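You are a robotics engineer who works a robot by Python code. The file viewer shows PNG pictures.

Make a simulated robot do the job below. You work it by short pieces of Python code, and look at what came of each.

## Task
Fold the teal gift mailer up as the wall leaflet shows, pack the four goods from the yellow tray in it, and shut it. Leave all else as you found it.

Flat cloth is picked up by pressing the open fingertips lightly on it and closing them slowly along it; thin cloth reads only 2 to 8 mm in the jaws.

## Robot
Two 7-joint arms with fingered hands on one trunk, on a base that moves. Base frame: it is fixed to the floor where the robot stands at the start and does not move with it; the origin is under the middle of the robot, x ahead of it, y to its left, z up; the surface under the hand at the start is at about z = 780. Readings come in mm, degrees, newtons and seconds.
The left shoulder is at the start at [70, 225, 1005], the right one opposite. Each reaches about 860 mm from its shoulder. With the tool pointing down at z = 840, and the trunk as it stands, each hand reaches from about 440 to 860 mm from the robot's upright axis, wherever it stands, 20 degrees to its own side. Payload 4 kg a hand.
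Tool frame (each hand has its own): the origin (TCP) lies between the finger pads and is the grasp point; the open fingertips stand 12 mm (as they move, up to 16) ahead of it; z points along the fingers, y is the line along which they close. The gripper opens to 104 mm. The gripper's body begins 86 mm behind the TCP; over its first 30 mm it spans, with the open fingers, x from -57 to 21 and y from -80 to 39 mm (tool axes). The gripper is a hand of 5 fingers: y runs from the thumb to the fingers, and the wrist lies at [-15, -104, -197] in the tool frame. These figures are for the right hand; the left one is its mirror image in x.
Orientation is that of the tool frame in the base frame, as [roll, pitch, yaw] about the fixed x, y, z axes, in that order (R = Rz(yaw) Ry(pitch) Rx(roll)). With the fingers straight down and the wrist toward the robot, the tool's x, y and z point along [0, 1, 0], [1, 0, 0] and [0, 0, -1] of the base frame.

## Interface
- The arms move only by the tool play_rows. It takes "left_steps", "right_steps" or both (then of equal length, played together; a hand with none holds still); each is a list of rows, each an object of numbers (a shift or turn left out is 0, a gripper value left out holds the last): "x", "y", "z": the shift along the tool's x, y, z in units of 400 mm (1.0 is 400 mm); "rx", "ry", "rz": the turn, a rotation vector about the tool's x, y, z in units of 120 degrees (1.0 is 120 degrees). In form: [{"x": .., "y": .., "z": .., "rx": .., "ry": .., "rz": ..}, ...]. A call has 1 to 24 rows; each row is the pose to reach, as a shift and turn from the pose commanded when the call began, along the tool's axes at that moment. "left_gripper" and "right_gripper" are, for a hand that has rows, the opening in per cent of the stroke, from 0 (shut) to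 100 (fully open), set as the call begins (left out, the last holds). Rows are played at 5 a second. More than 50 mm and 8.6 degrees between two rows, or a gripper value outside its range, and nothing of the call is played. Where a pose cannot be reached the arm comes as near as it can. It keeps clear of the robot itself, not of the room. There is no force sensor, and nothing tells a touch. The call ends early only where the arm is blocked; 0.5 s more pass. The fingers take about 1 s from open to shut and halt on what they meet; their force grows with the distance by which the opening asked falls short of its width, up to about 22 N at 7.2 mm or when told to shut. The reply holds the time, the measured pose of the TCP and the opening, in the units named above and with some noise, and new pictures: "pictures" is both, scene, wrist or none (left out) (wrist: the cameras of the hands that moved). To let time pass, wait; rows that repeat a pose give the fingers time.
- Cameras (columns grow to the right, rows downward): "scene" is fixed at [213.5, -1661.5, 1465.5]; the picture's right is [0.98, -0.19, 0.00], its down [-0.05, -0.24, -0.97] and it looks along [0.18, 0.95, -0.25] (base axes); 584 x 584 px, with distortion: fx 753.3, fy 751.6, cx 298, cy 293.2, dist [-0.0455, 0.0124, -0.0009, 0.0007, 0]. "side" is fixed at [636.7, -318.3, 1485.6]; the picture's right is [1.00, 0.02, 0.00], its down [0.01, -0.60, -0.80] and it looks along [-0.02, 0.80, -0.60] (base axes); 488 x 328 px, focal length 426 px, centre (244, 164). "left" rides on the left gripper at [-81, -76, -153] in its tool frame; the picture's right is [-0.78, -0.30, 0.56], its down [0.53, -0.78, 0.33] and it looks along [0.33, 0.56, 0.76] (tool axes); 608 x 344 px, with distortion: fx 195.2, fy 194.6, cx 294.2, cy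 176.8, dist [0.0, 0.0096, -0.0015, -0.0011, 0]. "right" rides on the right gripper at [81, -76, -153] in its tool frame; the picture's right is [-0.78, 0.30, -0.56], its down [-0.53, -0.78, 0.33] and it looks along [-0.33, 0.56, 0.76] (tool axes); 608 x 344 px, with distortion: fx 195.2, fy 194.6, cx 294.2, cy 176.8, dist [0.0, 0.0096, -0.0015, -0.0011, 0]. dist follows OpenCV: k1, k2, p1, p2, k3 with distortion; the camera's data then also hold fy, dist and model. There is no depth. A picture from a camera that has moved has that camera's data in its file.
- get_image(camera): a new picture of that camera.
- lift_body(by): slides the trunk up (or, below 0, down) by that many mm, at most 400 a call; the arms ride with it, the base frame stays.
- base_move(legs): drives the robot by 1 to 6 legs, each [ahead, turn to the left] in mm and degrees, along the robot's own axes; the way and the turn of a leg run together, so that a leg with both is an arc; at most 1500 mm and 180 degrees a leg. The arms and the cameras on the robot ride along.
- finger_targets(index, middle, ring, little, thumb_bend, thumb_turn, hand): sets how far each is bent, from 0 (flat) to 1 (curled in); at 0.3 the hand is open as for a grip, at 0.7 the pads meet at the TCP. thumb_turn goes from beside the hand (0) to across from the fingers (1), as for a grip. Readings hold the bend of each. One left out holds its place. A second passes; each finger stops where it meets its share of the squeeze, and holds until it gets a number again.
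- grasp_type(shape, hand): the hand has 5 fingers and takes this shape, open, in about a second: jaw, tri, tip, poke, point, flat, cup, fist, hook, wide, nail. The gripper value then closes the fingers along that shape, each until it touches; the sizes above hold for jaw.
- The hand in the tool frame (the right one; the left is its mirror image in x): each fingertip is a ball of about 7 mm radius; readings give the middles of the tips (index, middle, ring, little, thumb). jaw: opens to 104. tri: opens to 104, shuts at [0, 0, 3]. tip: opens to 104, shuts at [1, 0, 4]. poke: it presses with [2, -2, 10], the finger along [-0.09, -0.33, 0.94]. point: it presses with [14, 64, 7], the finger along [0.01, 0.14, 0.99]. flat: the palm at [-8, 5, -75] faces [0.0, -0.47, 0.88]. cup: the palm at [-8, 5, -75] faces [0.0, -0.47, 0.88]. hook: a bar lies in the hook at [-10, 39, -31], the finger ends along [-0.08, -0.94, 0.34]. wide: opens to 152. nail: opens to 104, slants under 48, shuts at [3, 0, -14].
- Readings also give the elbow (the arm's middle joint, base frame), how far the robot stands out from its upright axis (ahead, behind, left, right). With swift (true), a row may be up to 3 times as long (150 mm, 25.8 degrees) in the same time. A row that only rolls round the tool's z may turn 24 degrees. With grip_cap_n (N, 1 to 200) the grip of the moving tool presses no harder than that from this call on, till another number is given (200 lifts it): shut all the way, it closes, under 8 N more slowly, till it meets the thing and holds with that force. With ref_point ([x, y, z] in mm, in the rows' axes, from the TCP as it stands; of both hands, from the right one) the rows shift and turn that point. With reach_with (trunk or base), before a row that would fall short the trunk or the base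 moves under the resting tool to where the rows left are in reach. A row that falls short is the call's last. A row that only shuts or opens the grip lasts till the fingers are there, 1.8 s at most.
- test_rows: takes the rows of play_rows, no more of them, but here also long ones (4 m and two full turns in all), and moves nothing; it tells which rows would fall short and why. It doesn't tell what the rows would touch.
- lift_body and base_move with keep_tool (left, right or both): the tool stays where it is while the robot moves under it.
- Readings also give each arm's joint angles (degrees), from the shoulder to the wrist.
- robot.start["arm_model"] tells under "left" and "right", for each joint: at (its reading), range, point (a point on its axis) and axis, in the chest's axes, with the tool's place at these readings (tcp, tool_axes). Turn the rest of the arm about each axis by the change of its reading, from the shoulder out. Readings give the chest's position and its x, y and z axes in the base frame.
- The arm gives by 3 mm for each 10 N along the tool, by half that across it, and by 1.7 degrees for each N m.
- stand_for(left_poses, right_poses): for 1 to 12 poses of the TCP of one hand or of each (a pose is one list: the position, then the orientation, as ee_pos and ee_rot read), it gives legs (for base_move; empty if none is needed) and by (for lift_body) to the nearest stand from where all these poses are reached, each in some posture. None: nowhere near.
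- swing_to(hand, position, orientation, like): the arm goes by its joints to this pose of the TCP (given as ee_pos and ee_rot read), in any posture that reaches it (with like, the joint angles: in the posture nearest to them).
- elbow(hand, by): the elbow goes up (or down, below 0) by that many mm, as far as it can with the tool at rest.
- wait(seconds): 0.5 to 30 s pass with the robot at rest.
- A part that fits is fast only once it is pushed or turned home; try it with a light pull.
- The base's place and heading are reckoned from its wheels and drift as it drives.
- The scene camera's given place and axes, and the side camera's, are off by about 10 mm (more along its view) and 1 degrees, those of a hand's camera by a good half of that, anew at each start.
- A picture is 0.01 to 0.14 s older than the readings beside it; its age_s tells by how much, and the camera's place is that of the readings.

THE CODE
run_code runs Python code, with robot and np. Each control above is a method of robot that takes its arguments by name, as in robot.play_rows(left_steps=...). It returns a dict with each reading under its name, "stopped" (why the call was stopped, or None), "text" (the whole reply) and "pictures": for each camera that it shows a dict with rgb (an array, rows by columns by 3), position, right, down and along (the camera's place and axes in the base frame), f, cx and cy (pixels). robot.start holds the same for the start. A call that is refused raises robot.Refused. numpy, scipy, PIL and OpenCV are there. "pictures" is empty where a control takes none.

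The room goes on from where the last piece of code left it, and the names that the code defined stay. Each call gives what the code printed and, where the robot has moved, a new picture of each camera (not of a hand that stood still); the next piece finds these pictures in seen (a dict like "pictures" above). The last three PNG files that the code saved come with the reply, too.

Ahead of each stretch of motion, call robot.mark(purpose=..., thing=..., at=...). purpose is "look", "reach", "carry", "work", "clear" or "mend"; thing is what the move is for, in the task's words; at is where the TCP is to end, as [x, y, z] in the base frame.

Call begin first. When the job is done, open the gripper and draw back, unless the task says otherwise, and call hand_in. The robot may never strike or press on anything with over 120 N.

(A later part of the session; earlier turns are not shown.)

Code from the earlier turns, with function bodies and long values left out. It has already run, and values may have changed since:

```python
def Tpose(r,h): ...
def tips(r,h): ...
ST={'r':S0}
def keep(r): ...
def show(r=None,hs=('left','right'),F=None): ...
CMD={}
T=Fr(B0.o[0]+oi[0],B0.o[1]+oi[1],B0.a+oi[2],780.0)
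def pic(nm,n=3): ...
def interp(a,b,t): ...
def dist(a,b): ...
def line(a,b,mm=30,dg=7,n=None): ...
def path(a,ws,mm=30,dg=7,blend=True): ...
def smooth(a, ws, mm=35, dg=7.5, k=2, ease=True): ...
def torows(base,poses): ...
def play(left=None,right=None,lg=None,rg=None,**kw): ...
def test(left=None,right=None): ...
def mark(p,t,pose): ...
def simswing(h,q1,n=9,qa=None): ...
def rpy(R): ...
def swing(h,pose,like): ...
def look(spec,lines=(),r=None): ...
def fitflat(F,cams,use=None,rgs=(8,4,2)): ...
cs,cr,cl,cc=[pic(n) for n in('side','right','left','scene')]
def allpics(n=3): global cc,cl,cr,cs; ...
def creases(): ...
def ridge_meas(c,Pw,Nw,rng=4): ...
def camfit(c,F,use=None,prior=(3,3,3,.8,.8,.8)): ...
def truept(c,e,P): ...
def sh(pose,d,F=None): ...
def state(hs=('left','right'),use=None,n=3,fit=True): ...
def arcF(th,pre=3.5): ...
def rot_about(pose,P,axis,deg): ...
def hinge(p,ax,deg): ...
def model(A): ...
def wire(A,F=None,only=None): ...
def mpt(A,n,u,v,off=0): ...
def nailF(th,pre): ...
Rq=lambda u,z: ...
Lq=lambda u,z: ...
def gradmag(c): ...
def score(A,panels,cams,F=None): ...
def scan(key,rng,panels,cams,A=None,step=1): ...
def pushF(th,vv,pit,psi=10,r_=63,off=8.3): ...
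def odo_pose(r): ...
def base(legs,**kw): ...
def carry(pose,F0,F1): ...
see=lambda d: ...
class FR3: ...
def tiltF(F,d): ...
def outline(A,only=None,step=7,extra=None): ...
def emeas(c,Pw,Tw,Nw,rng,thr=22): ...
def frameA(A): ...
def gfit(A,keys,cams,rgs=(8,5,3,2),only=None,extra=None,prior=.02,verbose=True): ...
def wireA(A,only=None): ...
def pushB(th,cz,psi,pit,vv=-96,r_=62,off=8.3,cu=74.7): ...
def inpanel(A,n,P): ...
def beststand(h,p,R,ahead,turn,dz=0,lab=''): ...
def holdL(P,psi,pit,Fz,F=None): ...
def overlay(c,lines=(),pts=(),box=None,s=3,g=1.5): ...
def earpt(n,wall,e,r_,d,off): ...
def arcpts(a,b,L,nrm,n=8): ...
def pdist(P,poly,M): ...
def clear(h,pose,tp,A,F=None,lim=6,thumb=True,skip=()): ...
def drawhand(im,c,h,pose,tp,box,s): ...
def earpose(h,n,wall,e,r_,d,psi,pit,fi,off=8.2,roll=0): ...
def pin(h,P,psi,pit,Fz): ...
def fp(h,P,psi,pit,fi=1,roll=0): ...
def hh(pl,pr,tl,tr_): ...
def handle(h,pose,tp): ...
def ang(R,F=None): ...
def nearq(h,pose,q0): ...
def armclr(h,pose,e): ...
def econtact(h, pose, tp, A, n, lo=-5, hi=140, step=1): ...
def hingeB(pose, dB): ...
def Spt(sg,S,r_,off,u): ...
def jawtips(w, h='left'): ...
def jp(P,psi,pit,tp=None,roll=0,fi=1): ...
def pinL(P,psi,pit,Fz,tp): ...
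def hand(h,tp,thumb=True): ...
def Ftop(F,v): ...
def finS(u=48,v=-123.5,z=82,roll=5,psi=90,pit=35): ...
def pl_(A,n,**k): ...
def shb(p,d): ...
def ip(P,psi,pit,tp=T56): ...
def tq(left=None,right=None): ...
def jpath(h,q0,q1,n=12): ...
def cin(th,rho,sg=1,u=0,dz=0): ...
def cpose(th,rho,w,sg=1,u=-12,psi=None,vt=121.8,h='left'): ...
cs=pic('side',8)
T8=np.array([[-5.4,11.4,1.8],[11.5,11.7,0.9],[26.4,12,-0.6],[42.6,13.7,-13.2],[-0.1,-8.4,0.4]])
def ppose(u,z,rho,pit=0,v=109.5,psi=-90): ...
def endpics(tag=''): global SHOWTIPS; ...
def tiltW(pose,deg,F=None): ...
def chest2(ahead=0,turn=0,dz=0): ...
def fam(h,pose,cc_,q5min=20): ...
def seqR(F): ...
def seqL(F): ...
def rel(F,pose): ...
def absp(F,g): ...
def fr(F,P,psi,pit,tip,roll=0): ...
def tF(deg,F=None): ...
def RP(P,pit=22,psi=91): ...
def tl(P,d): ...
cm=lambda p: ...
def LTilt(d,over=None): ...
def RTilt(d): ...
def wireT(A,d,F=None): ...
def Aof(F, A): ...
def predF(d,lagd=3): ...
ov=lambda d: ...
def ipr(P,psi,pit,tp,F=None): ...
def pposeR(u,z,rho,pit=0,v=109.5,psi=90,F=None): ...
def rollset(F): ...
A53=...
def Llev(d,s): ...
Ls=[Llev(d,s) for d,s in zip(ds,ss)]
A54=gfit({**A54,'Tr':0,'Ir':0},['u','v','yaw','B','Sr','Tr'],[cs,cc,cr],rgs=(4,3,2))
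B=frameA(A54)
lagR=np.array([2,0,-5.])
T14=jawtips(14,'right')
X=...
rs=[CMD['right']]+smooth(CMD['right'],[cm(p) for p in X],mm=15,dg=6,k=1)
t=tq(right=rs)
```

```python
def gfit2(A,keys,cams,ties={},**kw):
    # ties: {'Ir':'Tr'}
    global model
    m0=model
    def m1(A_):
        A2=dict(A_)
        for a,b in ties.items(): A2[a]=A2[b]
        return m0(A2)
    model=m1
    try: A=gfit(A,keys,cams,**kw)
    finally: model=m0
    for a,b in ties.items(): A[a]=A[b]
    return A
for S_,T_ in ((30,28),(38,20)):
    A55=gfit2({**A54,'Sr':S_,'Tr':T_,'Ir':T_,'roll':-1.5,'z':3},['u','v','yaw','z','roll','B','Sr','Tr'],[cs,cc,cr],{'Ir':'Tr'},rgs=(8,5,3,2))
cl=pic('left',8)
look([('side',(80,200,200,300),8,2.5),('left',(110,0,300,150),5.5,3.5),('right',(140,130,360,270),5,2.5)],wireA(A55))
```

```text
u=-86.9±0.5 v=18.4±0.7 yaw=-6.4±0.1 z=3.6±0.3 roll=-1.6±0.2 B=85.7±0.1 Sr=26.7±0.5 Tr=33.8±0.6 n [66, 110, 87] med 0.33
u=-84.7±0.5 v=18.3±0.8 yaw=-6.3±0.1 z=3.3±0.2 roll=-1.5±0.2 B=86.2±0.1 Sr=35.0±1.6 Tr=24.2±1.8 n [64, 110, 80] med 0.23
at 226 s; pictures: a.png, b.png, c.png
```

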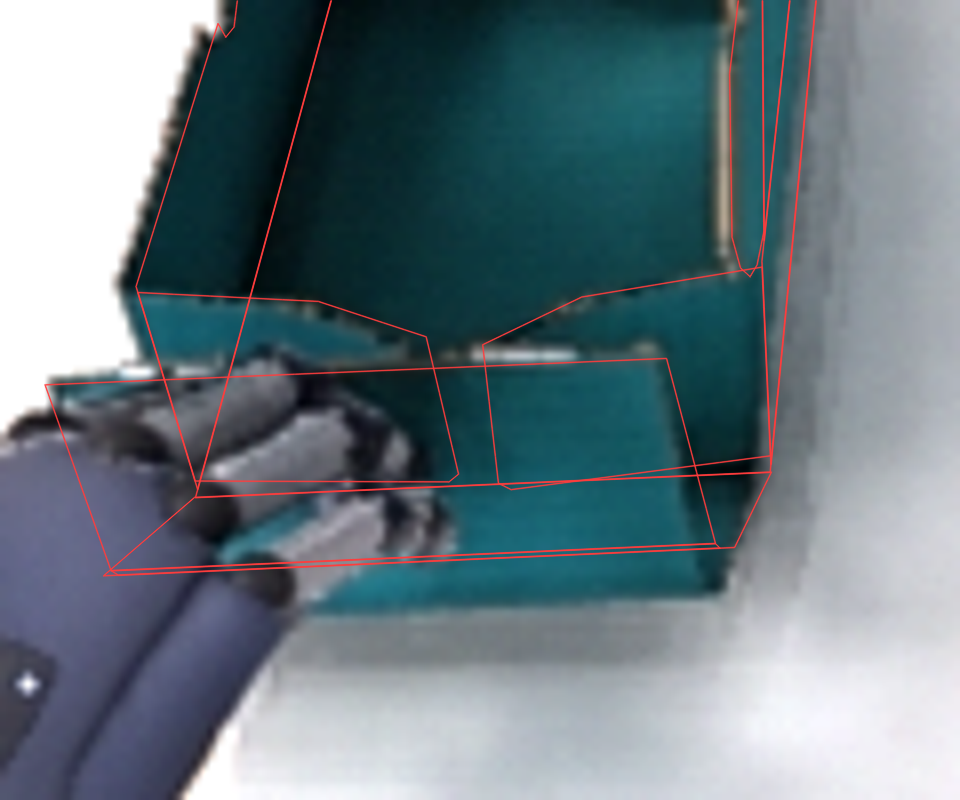

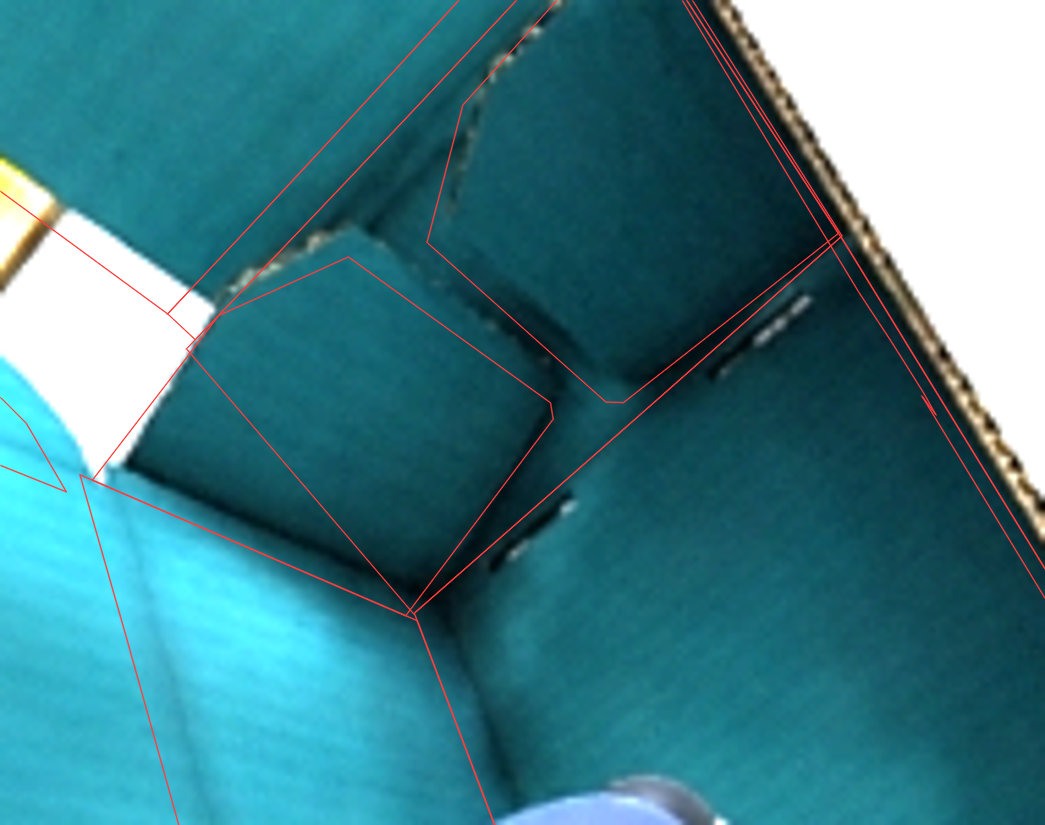

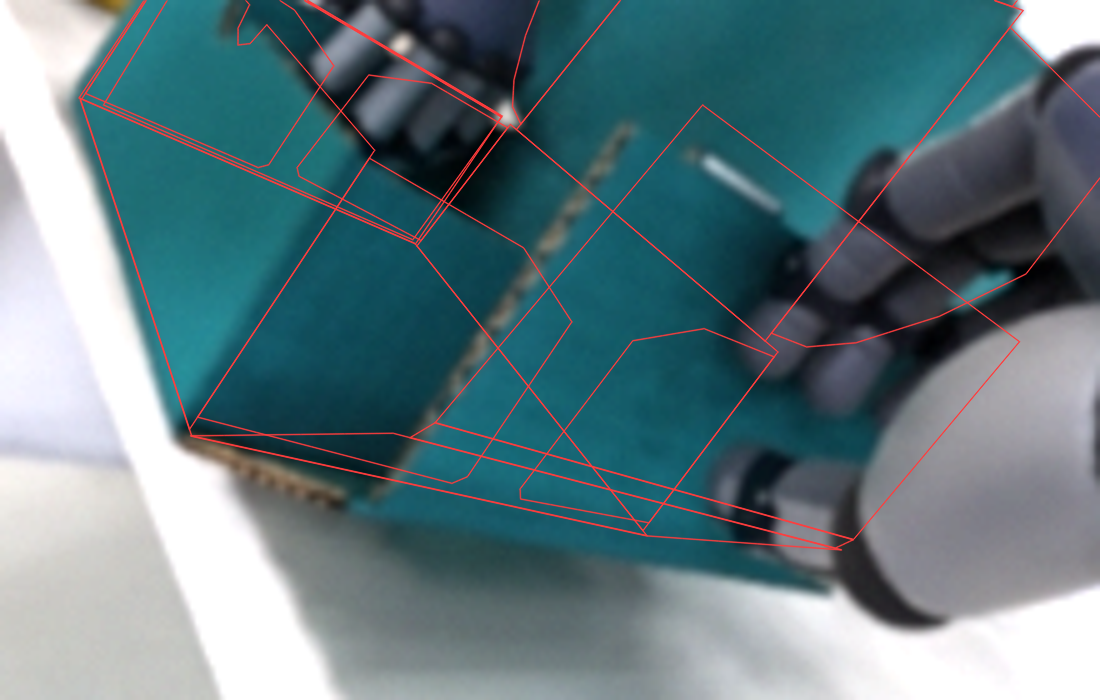

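```python
A55=gfit2({**A54,'Sr':27,'Tr':33,'Ir':33,'roll':-1.5,'z':3},['u','v','yaw','z','roll','B','Sr','Tr'],[cs,cc,cr],{'Ir':'Tr'},rgs=(4,3,2))
A55f={**A55,'z':0,'roll':0}; B=frameA(A55f); lagR=np.array([1.8,-0.3,-4.])
print(B.l(tips(ST['r'],'right')).round(1)); print(model(A55f)['Ir'][0].round().tolist())
T12=np.array(ST['r']['right_fingertips'])
X=[ipr(P,a,b,T12) for P,a,b in(([-20,-200,78],64,52),([-20,-202,54],66,52),([-20,-190,51],68,52),([-20,-180,60],69,52),([-20,-171,68],70,52))]
for p in X: print(B.l(T12@p[1].T+p[0]).round().tolist(),clear('right',p,T12,{**A55f,'Tr':20,'Ir':20},lim=12),T.l(p[0]+p[1]@[-15,-104,-197]).round())
rs=smooth(CMD['right'],[cm(p) for p in X],mm=11,dg=6,k=1)
for p in rs: print(B.l(p[0]+p[1]@T12[0]+B.R@lagR).round(),end=' ')
t=tq(right=rs); print(t)
if 'every row' in t:
    mark('work','right side wall of the mailer: fold it up',rs[-1])
    play(right=rs); allpics()
    for S_,T_ in ((30,30),(42,25)):
        A56=gfit2({**A55,'Sr':S_,'Tr':T_,'Ir':T_},['u','v','yaw','z','roll','B','Sr','Tr'],[cs,cc,cr],{'Ir':'Tr'},rgs=(8,5,3,2))
    show(F=frameA(A56))
    look([('side',(80,190,200,300),8,2.5),('left',(110,0,300,150),5.5,3.5),('right',(120,100,380,290),4,2.5)],[])
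```

```text
u=-86.7±0.5 v=18.7±0.7 yaw=-6.4±0.1 z=3.6±0.3 roll=-1.5±0.2 B=85.7±0.1 Sr=26.8±0.5 Tr=33.7±0.6 n [63, 111, 88] med 0.33
[[ -20.3 -186.4  101.2]
 [  -4.8 -193.6  101.1]
 [   8.9 -205.   103.3]
 [  18.3 -218.2  112.5]
 [ -23.6 -205.2   78.8]]
[[-71.0, -184.0, 41.0], [-69.0, -179.0, 114.0], [69.0, -179.0, 114.0], [71.0, -184.0, 41.0]]
[[-20.0, -200.0, 78.0], [-4.0, -207.0, 78.0], [10.0, -218.0, 80.0], [19.0, -231.0, 90.0], [-23.0, -219.0, 55.0]] ['Ir:m7 -7'] [-235. -384.  109.]
[[-20.0, -202.0, 54.0], [-4.0, -208.0, 54.0], [10.0, -219.0, 56.0], [20.0, -232.0, 66.0], [-22.0, -221.0, 31.0]] ['Ir:i5 -5'] [-228. -390.   85.]
[[-20.0, -190.0, 51.0], [-4.0, -196.0, 51.0], [11.0, -206.0, 53.0], [21.0, -218.0, 63.0], [-21.0, -209.0, 28.0]] ['Sr:i8 11', 'Tr:i8 5', 'Ir:m3 -10'] [-219. -381.   82.]
[[-20.0, -180.0, 60.0], [-4.0, -185.0, 60.0], [11.0, -195.0, 62.0], [22.0, -208.0, 72.0], [-21.0, -199.0, 37.0]] ['Sr:t10 11', 'Tr:t10 6', 'Ir:r8 -7'] [-214. -373.   91.]
[[-20.0, -171.0, 68.0], [-4.0, -176.0, 68.0], [11.0, -186.0, 70.0], [22.0, -198.0, 80.0], [-21.0, -190.0, 45.0]] ['Sr:t10 6', 'Tr:t10 0', 'Ir:t10 -6'] [-209. -365.   99.]
[ -20. -189.   96.] [ -20. -194.   88.] [ -20. -197.   79.] [ -20. -199.   70.] [ -20. -199.   60.] [ -20. -191.   56.] [ -20. -182.   59.] [ -20. -175.   65.] [ -20. -171.   68.] every row is in reach
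u=-84.7±0.3 v=21.3±0.5 yaw=-5.6±0.1 z=2.2±0.3 roll=0.2±0.1 B=85.7±0.1 Sr=52.8±0.6 Tr=15.3±0.6 n [76, 116, 102] med 0.38
u=-84.7±0.3 v=21.1±0.5 yaw=-5.6±0.1 z=2.0±0.3 roll=0.2±0.1 B=85.7±0.1 Sr=52.9±0.6 Tr=15.2±0.6 n [78, 113, 100] med 0.39
t 228.6 stopped None
left tcp [-13.8 106.7  27.6] lag [ 0.6 -1.4  0.6] rot [0.3 0.2 0.2] grip 6.5 bend [0.68, 0.67, 0.69, 0.71, 0.68, 1.0] 
   tips [[-18.9, 98.0, 21.8], [-3.6, 96.4, 20.3], [14.5, 97.2, 23.2], [29.7, 96.5, 33.5], [-13.9, 115.6, 28.3]] 
   q [65.9, 21.7, -85.2, 54.1, 96.1, -76.2, -85.1] elb [-273.  183.  334.]
right tcp [ -23.4 -185.5   59.8] lag [ 0.9  0.1 -2.6] rot [-0.1  0.5 -0. ] grip 11.8 bend [0.62, 0.65, 0.65, 0.65, 0.66, 1.0] 
   tips [[-22.7, -170.7, 68.5], [-8.5, -178.0, 67.9], [6.4, -187.8, 70.2], [17.2, -199.9, 79.3], [-25.9, -191.6, 45.6]] 
   q [-16.0, 28.8, -16.6, 103.1, 132.3, -25.8, -112.8] elb [-305. -603.  180.]
at 229 s; pictures: scene, right, side, a.png, b.png, c.png
```

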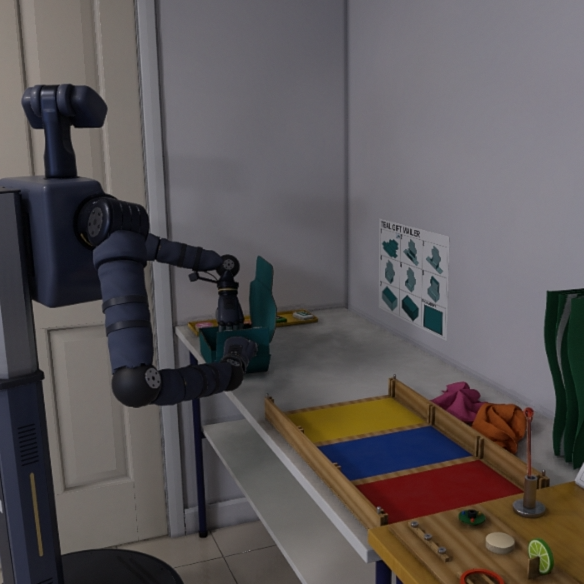

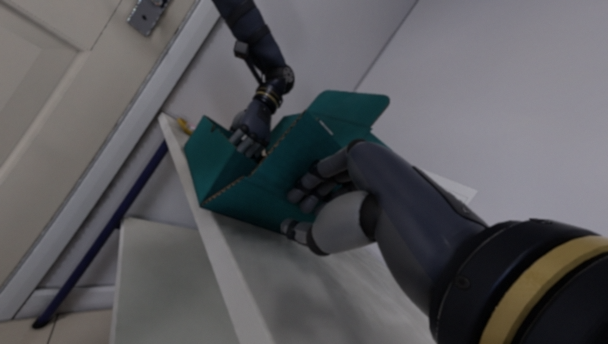

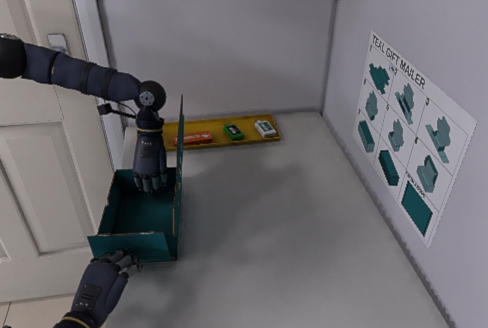

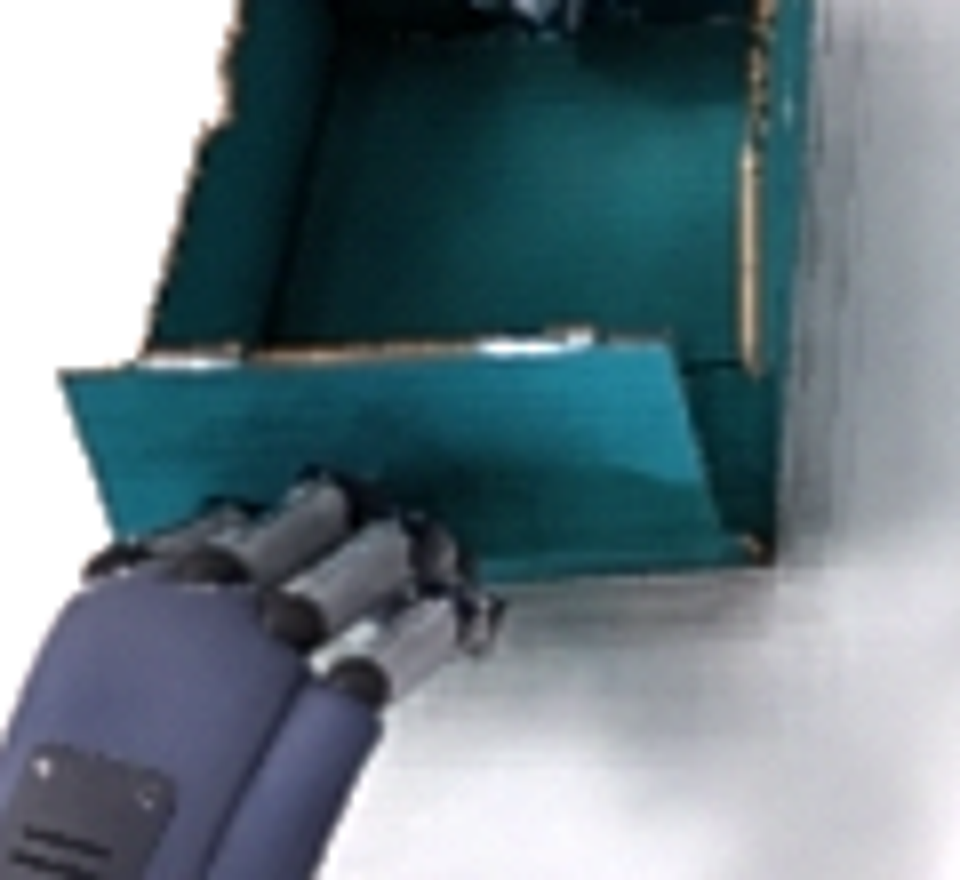

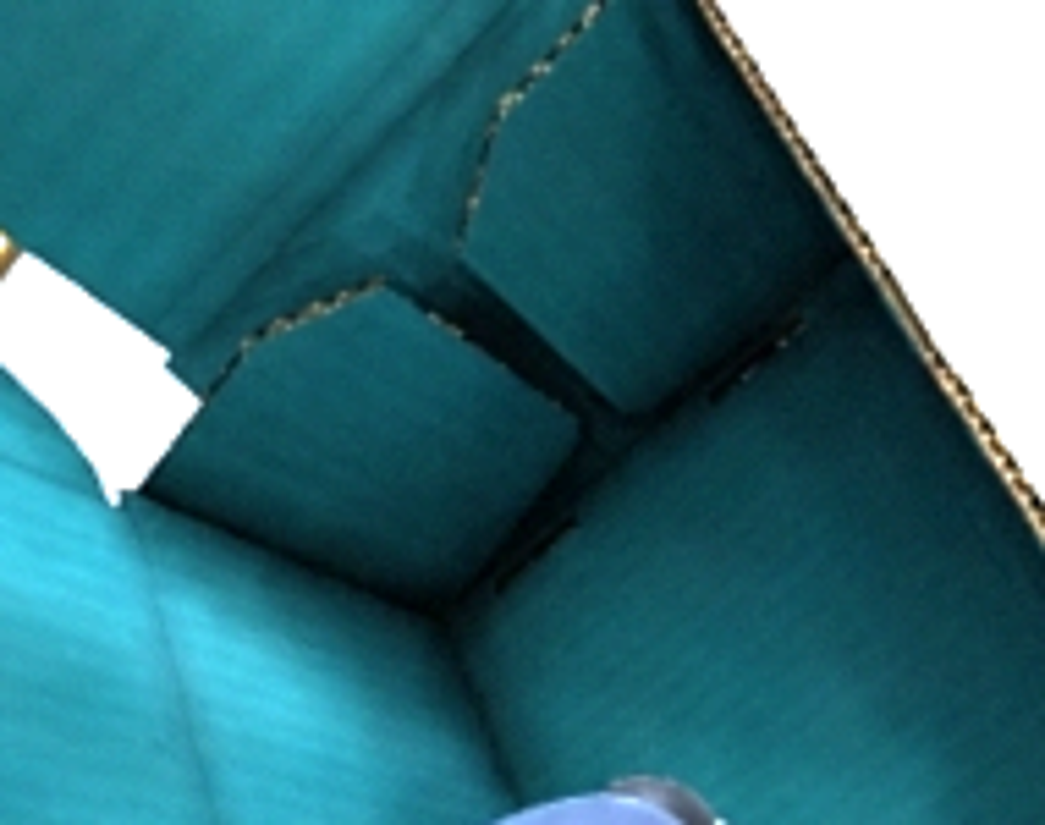

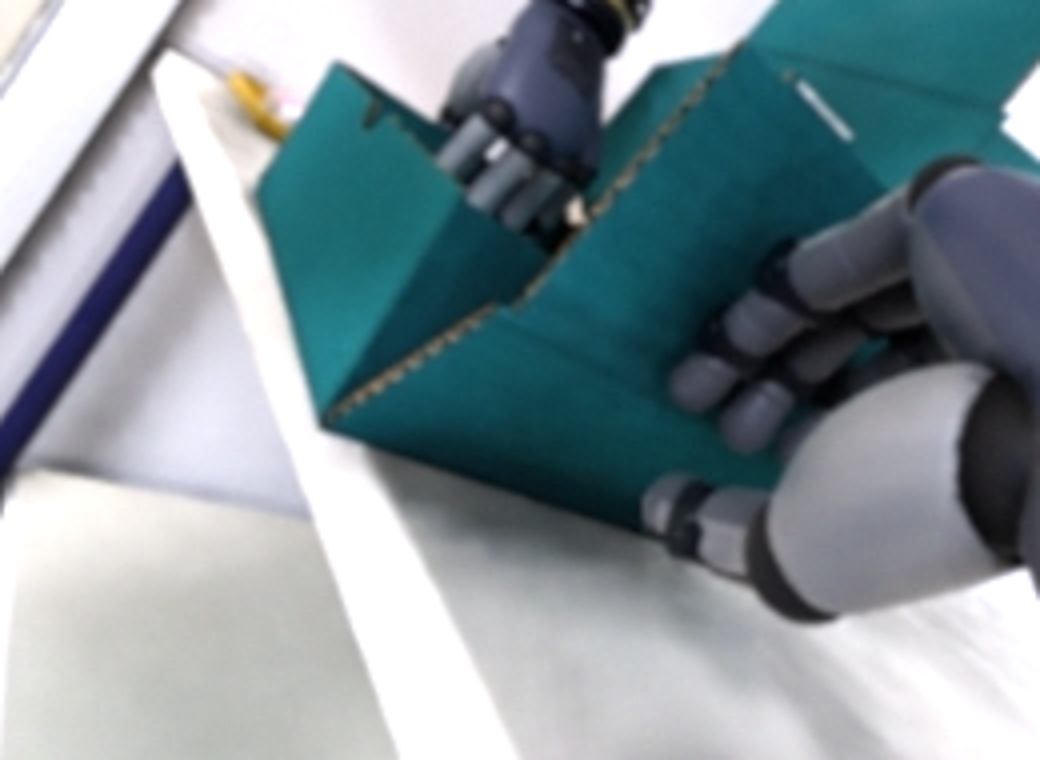

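```python
def pinfix(A):
    # use the left pinch as a gauge for the box's place across the wall
    F=frameA(A); tp=F.l(tips(ST['r'],'left')); dv=(tp[4,1]+tp[:3,1].mean())/2-109.8
    d=T.R.T@(F.R[:,1]*dv); print('pinch gauge dv',round(dv,1)); return {**A,'u':A['u']+d[0],'v':A['v']+d[1]}
A56=gfit2({**A56,'z':0,'roll':0},['u','v','yaw','B','Sr','Tr'],[cs,cc,cr],{'Ir':'Tr'},rgs=(4,3,2)); A56=pinfix(A56); B=frameA(A56)
lagR=np.array([1.2,0,-2.8]); T56R=np.array([[5.7,35.2,3.7],[-11.5,35,4],[-27.5,36.2,-.3],[-43,38,-13],[0,-35.5,3.2]])
print(B.l(tips(ST['r'],'right')).round(1),B.l(CMD['right'][0]+CMD['right'][1]@T56R[0]).round())
X=[ipr(P,a,b,T56R) for P,a,b in(([-21,-163,93],71,52),([-21,-148,107],73,51),([-21,-124,114],76,50),([-21,-97,114],79,50))]
rs=smooth(CMD['right'],[cm(p) for p in X],mm=14,dg=6,k=1)
for p in rs: print(B.l(p[0]+p[1]@T56R[0]+B.R@lagR).round(),end=' ')
t=tq(right=rs); print(t)
if 'every row' in t:
    mark('work','right side wall of the mailer: fold it up and roll the inner wall over',rs[-1])
    play(right=rs,rg=37); allpics()
    A57=gfit2({**A56,'Sr':78,'Tr':33,'Ir':33,'efr':89,'ebr':88},['u','v','yaw','z','roll','B','Sr','Tr'],[cs,cc,cr],{'Ir':'Tr'},rgs=(8,5,3,2))
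    show(F=frameA(A57))
    look([('side',(80,150,220,300),7,2.5),('left',(90,0,400,230),3.5,3),('right',(100,60,400,320),3.5,2.5)],wireA(A57))
```

```text
u=-85.4±0.3 v=18.6±0.4 yaw=-5.4±0.1 B=85.8±0.1 Sr=54.5±0.3 Tr=14.5±0.4 n [80, 122, 98] med 0.45
pinch gauge dv -1.0
[[ -22.9 -167.4   69.9]
 [  -8.7 -174.8   69.3]
 [   6.2 -184.7   71.5]
 [  16.9 -196.8   80.6]
 [ -26.1 -188.2   46.9]] [ -21. -157.   89.]
[ -20. -157.   93.] [ -21. -150.  103.] [ -21. -139.  109.] [ -21. -127.  112.] [ -21. -115.  113.] [ -21. -103.  114.] [-21. -97. 114.] every row is in reach
u=-84.7±0.4 v=10.3±0.6 yaw=-3.6±0.1 z=-0.2±0.2 roll=0.0±0.2 B=85.9±0.1 Sr=93.6±0.5 Tr=20.5±0.4 n [48, 110, 77] med 0.3
t 230.5 stopped None
left tcp [-10.8 117.9  30.2] lag [ 0.4 -1.3  0.6] rot [0.4 0.1 0.3] grip 6.5 bend [0.68, 0.67, 0.69, 0.71, 0.68, 1.0] 
   tips [[-16.8, 109.9, 23.3], [-0.8, 107.3, 22.9], [17.2, 107.5, 25.8], [32.4, 106.3, 36.1], [-10.5, 126.9, 30.9]] 
   q [65.9, 21.7, -85.2, 54.2, 96.1, -76.2, -85.0] elb [-269.  204.  341.]
right tcp [ -25.5 -115.1   88.9] lag [ 1.2 -0.2 -3.5] rot [0.1 0.5 0.2] grip 57.0 bend [0.49, 0.48, 0.48, 0.48, 0.47, 1.0] 
   tips [[-26.1, -88.4, 113.0], [-8.5, -91.8, 113.7], [6.5, -99.1, 117.1], [19.7, -109.8, 125.1], [-30.1, -135.8, 59.3]] 
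   q [0.5, 35.0, -31.8, 102.1, 127.9, -22.4, -99.7] elb [-242. -575.  188.]
at 230 s; pictures: scene, right, side, a.png, b.png, c.png
```

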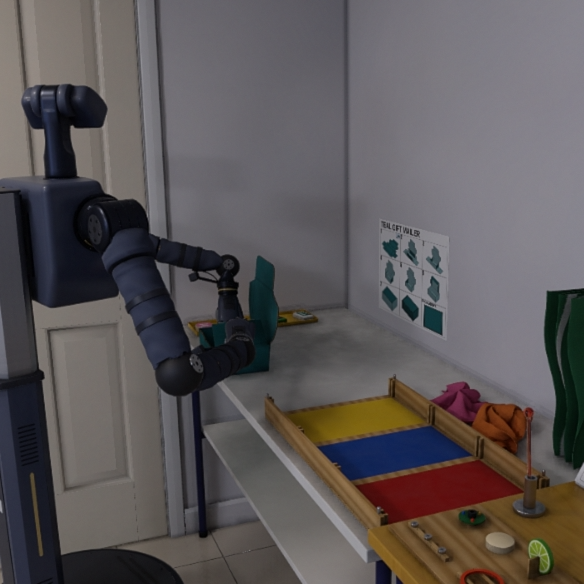

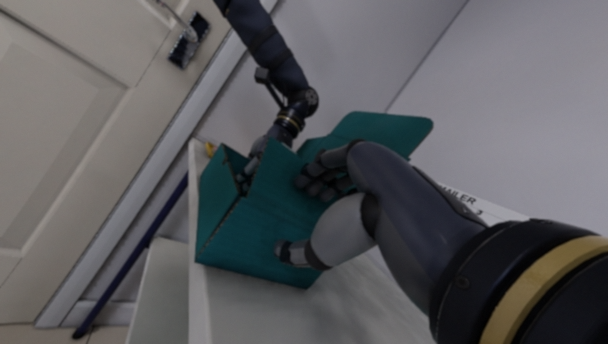

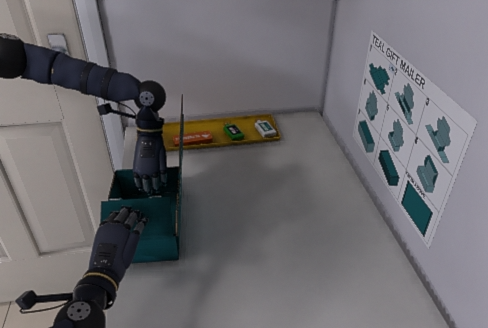

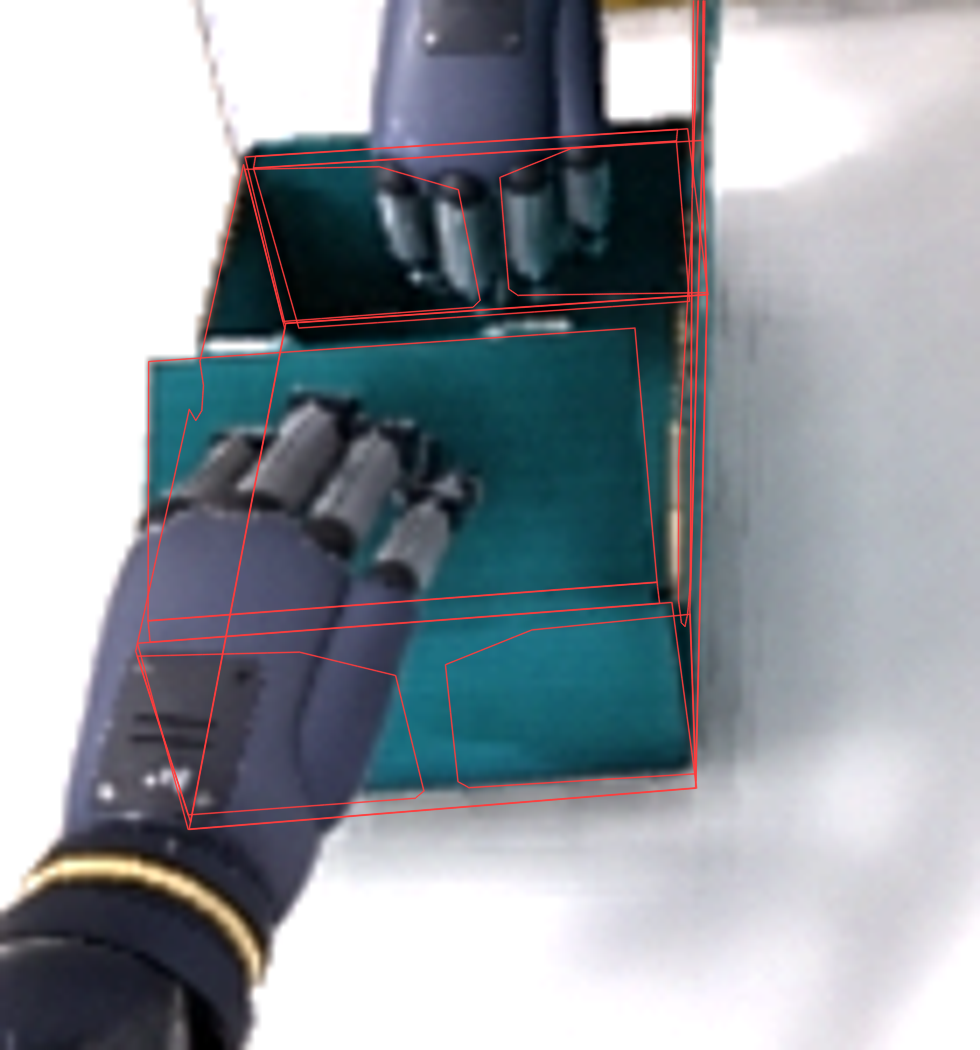

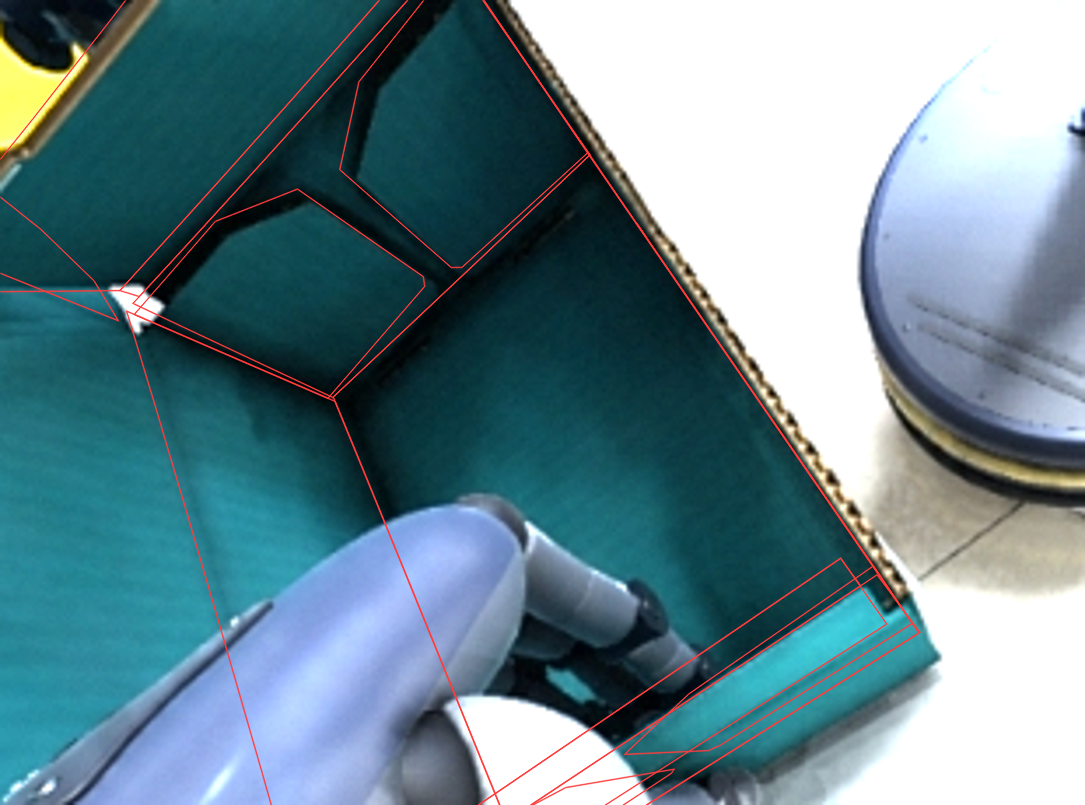

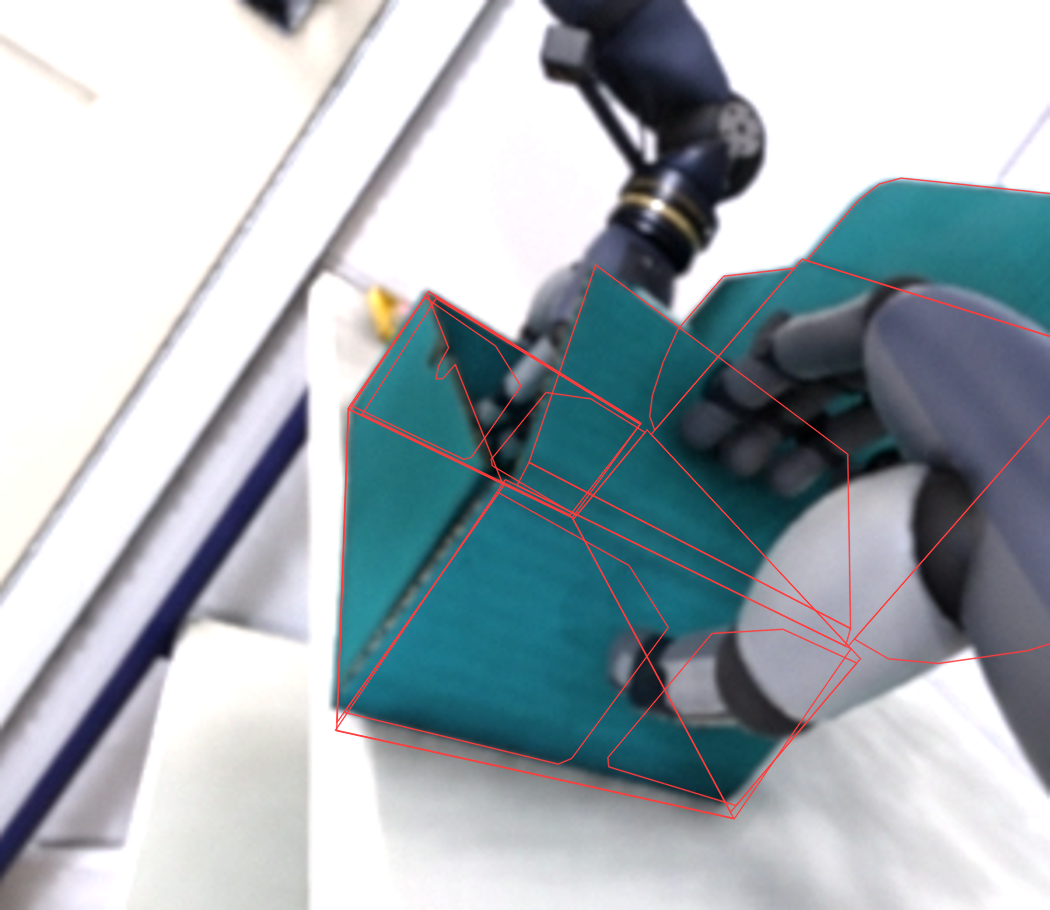

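```python
A57=pinfix({**A57,'Sr':84,'Tr':26,'Ir':26,'z':1,'roll':-.5})
for it in range(2):
    A57=gfit2(A57,['u','yaw','z','roll','B','Sr','Tr'],[cs,cc,cr],{'Ir':'Tr'},rgs=(6,4,3,2)); A57=pinfix(A57)
show(F=frameA(A57))
look([('side',(80,150,220,300),7,2.5),('left',(90,0,400,230),3.5,3),('right',(100,60,400,320),3.5,2.5)],wireA(A57))
```

```text
pinch gauge dv 7.5
u=-81.0±0.4 yaw=-4.0±0.1 z=0.2±0.2 roll=-0.1±0.1 B=86.3±0.1 Sr=87.3±0.5 Tr=24.1±0.4 n [55, 109, 78] med 0.25
pinch gauge dv -0.1
u=-81.1±0.4 yaw=-4.0±0.1 z=0.2±0.2 roll=-0.1±0.1 B=86.3±0.1 Sr=87.3±0.5 Tr=24.1±0.4 n [57, 108, 78] med 0.25
pinch gauge dv 0.0
t 230.5 stopped None
left tcp [-14.8 110.1  30. ] lag [ 0.4 -1.3  0.6] rot [0.4 0.1 0.3] grip 6.5 bend [0.68, 0.67, 0.69, 0.71, 0.68, 1.0] 
   tips [[-20.8, 102.1, 23.1], [-4.8, 99.6, 22.7], [13.2, 99.9, 25.7], [28.4, 98.8, 36.0], [-14.7, 119.1, 30.8]] 
   q [65.9, 21.7, -85.2, 54.2, 96.1, -76.2, -85.0] elb [-273.  193.  341.]
right tcp [ -27.6 -123.2   88.3] lag [ 1.2 -0.2 -3.5] rot [0.1 0.5 0.2] grip 57.0 bend [0.49, 0.48, 0.48, 0.48, 0.47, 1.0] 
   tips [[-28.4, -96.5, 112.5], [-10.8, -99.7, 113.1], [4.3, -106.9, 116.5], [17.5, -117.5, 124.5], [-32.0, -143.8, 58.6]] 
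   q [0.5, 35.0, -31.8, 102.1, 127.9, -22.4, -99.7] elb [-240. -585.  186.]
at 230 s; pictures: a.png, b.png, c.png
```

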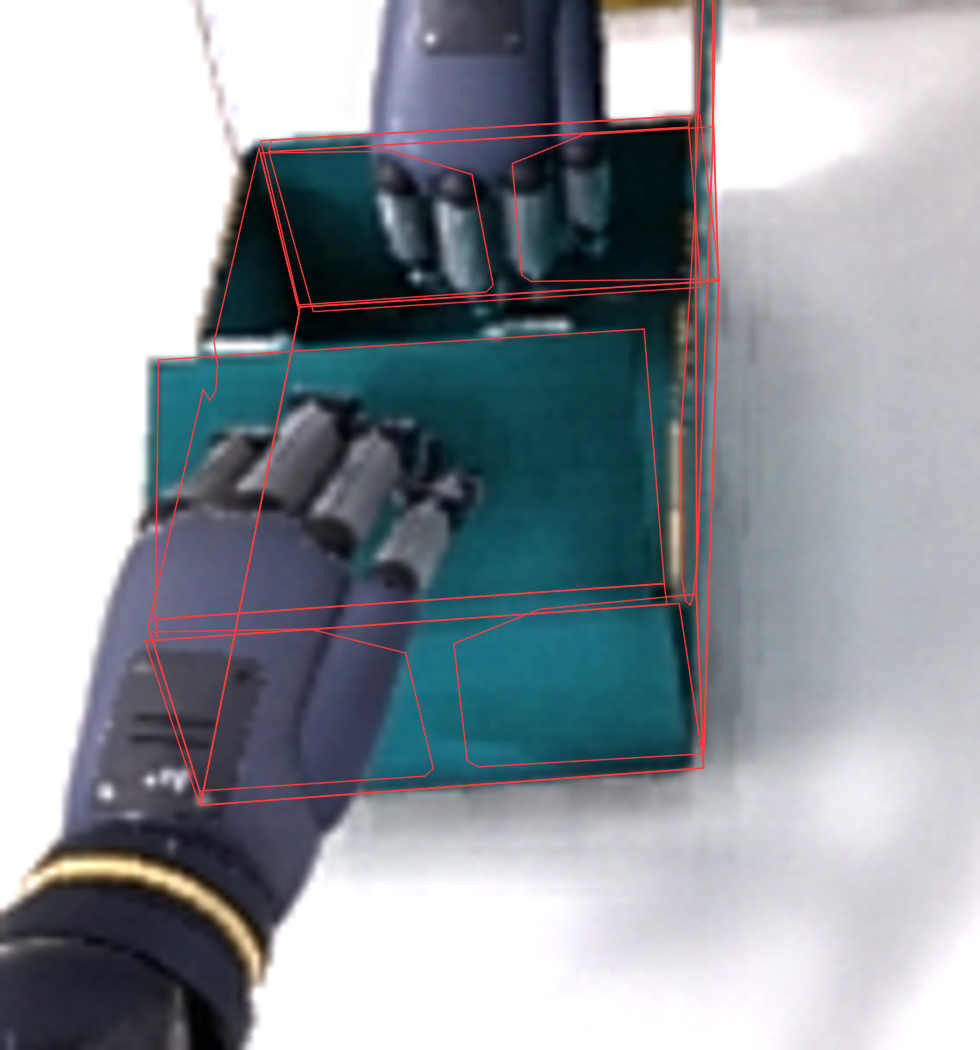

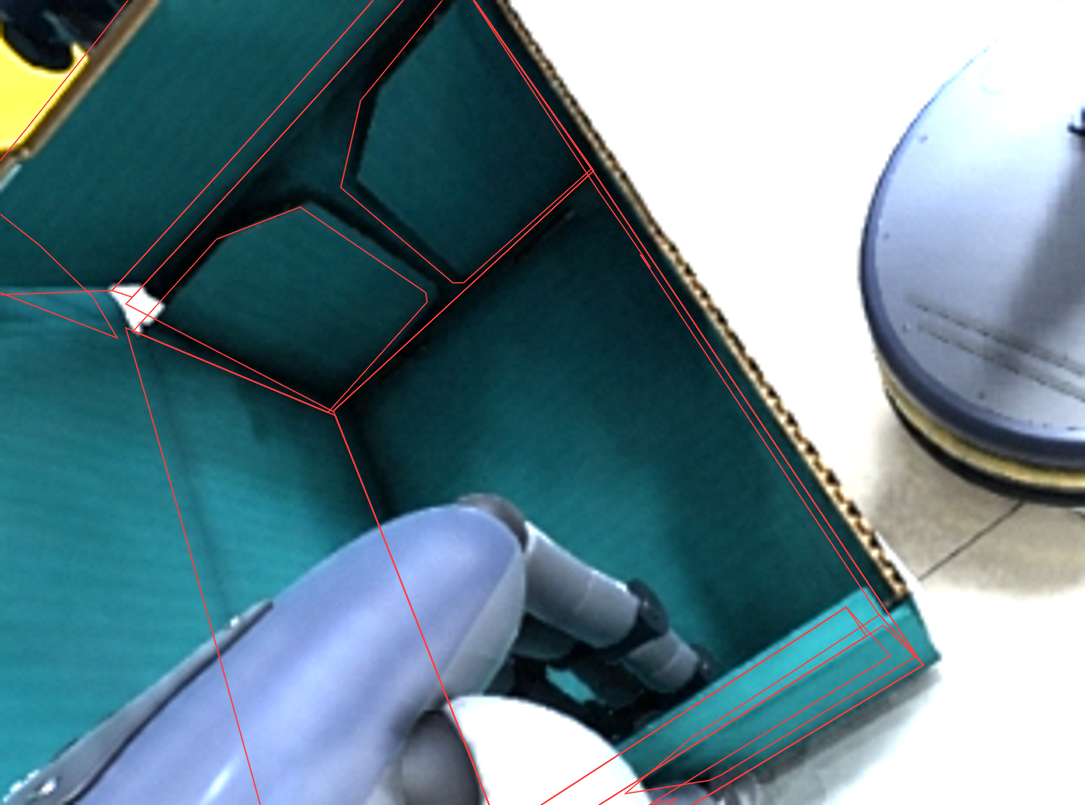

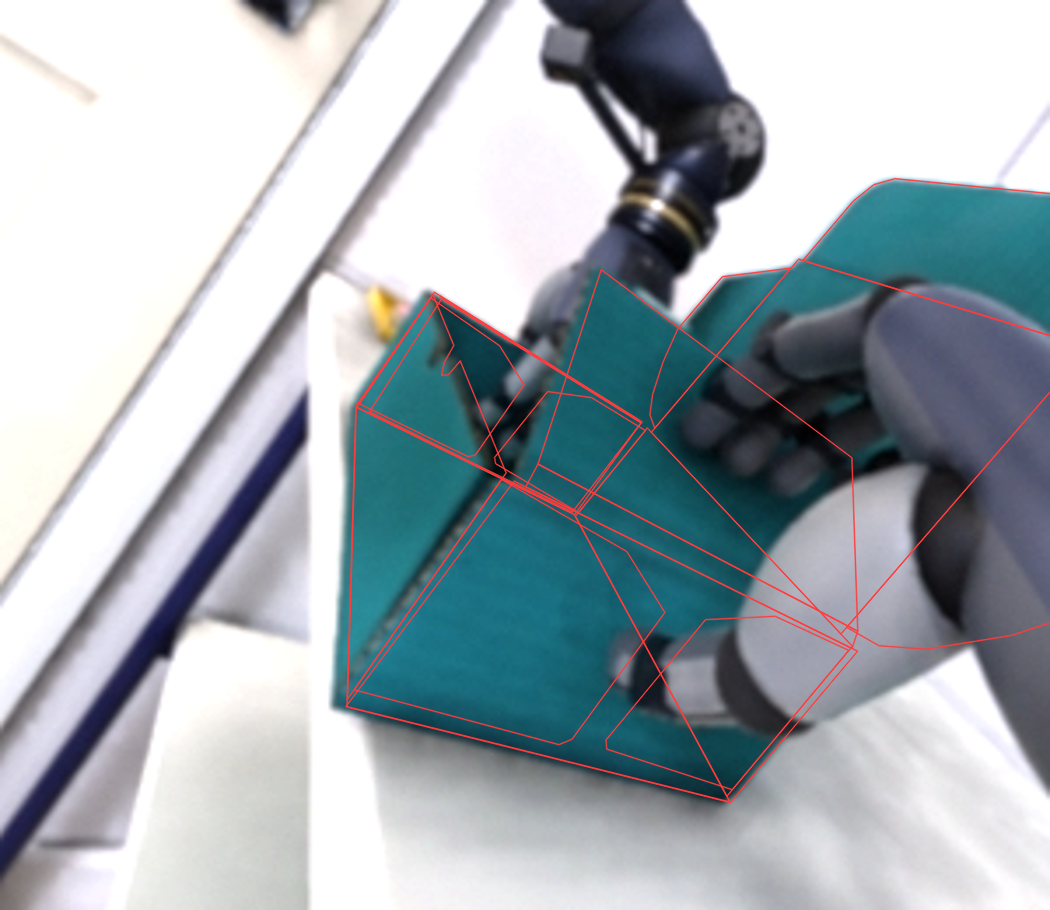

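```python
A57.update(u=-84.5,z=0,roll=0,yaw=-3.9); A57=pinfix(A57); B=frameA(A57)
lagR=np.array([1.2,-0.2,-3.]); print(B.l(tips(ST['r'],'right')).round(1))
X4=[ipr(cin(th,rho,-1,u=u,dz=dz),a,b,T56R) for th,rho,u,dz,a,b in((150,40,-24,1.5,82,46),(167,43,-24,0,85,38),(185,45,-24,0,88,30),(202,45,-24,0,89,28))]
for p in X4: print(B.l(T56R@p[1].T+p[0])[[0,1,4]].round().tolist(),round(hh(Tpose(ST['r'],'left'),p,T8,T56R)),clear('right',p,T56R,{**A57,'Sr':90},skip=('Ir','Tr'),lim=10))
E4=smooth(CMD['right'],[cm(p) for p in X4],11,5,k=1); t=tq(right=E4); print(len(E4),t)
if 'every row' in t:
    mark('work','right inner wall of the mailer: roll it in',E4[-1])
    r=play(right=E4); allpics()
    A58=gfit2({**A57,'Sr':89,'Tr':56,'Ir':56},['u','yaw','B'],[cs,cc],{'Ir':'Tr'}); A58=pinfix(A58); show(F=frameA(A58)); print(r['right_fingertips'])
    look([('side',(80,150,220,300),7,2.5),('left',(90,0,400,230),3.5,3),('right',(100,60,400,320),3.5,2.5)],wireA(A58))
```

```text
pinch gauge dv 0.3
[[ -25.2  -96.3  112.8]
 [  -7.6  -99.6  113.5]
 [   7.4 -106.8  116.8]
 [  20.6 -117.4  124.9]
 [ -29.  -143.7   59. ]]
[[-24.0, -79.0, 111.0], [-7.0, -81.0, 111.0], [-25.0, -129.0, 61.0]] 126 ['efr:t10 10', 'Sr:t10 8']
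[[-24.0, -69.0, 100.0], [-7.0, -70.0, 99.0], [-23.0, -125.0, 56.0]] 113 ['efr:t10 6', 'Sr:t10 4']
[[-24.0, -63.0, 85.0], [-7.0, -63.0, 85.0], [-20.0, -124.0, 51.0]] 104 ['efr:t10 5', 'Sr:t10 3']
[[-24.0, -63.0, 71.0], [-7.0, -63.0, 71.0], [-19.0, -126.0, 38.0]] 100 ['efr:t10 6', 'Sr:t10 5']
7 every row is in reach
u=-83.4±0.3 yaw=-3.7±0.1 B=85.8±0.1 n [34, 104] med 0.42
pinch gauge dv -0.4
t 232.2 stopped None
left tcp [-11.8 110.5  30. ] lag [ 0.4 -1.3  0.6] rot [0.4 0.1 0.3] grip 6.4 bend [0.68, 0.67, 0.69, 0.71, 0.68, 1.0] 
   tips [[-18.9, 100.8, 23.7], [-1.9, 100.0, 22.7], [14.9, 99.6, 25.5], [31.4, 99.0, 36.0], [-11.6, 119.5, 30.7]] 
   q [65.8, 21.6, -85.2, 53.9, 96.1, -76.1, -85.1] elb [-268.  195.  339.]
right tcp [-20.7 -95.9  59.8] lag [ 0.8 -0.7 -1.1] rot [0.  0.5 0. ] grip 57.7 bend [0.48, 0.48, 0.48, 0.48, 0.47, 1.0] 
   tips [[-26.5, -62.7, 72.5], [-9.3, -62.9, 72.8], [7.6, -64.8, 77.4], [22.8, -69.0, 87.6], [-21.2, -126.5, 40.2]] 
   q [42.9, 45.1, -79.0, 98.4, 105.9, -12.7, -55.8] elb [ -85. -563.  292.]
[[6.6, 35.1, 4.4], [-10.6, 35.5, 4.0], [-27.5, 36.3, -0.9], [-42.6, 37.7, -11.9], [-0.3, -36.3, 2.9]]
at 232 s; pictures: scene, right, side, a.png, b.png, c.png
```

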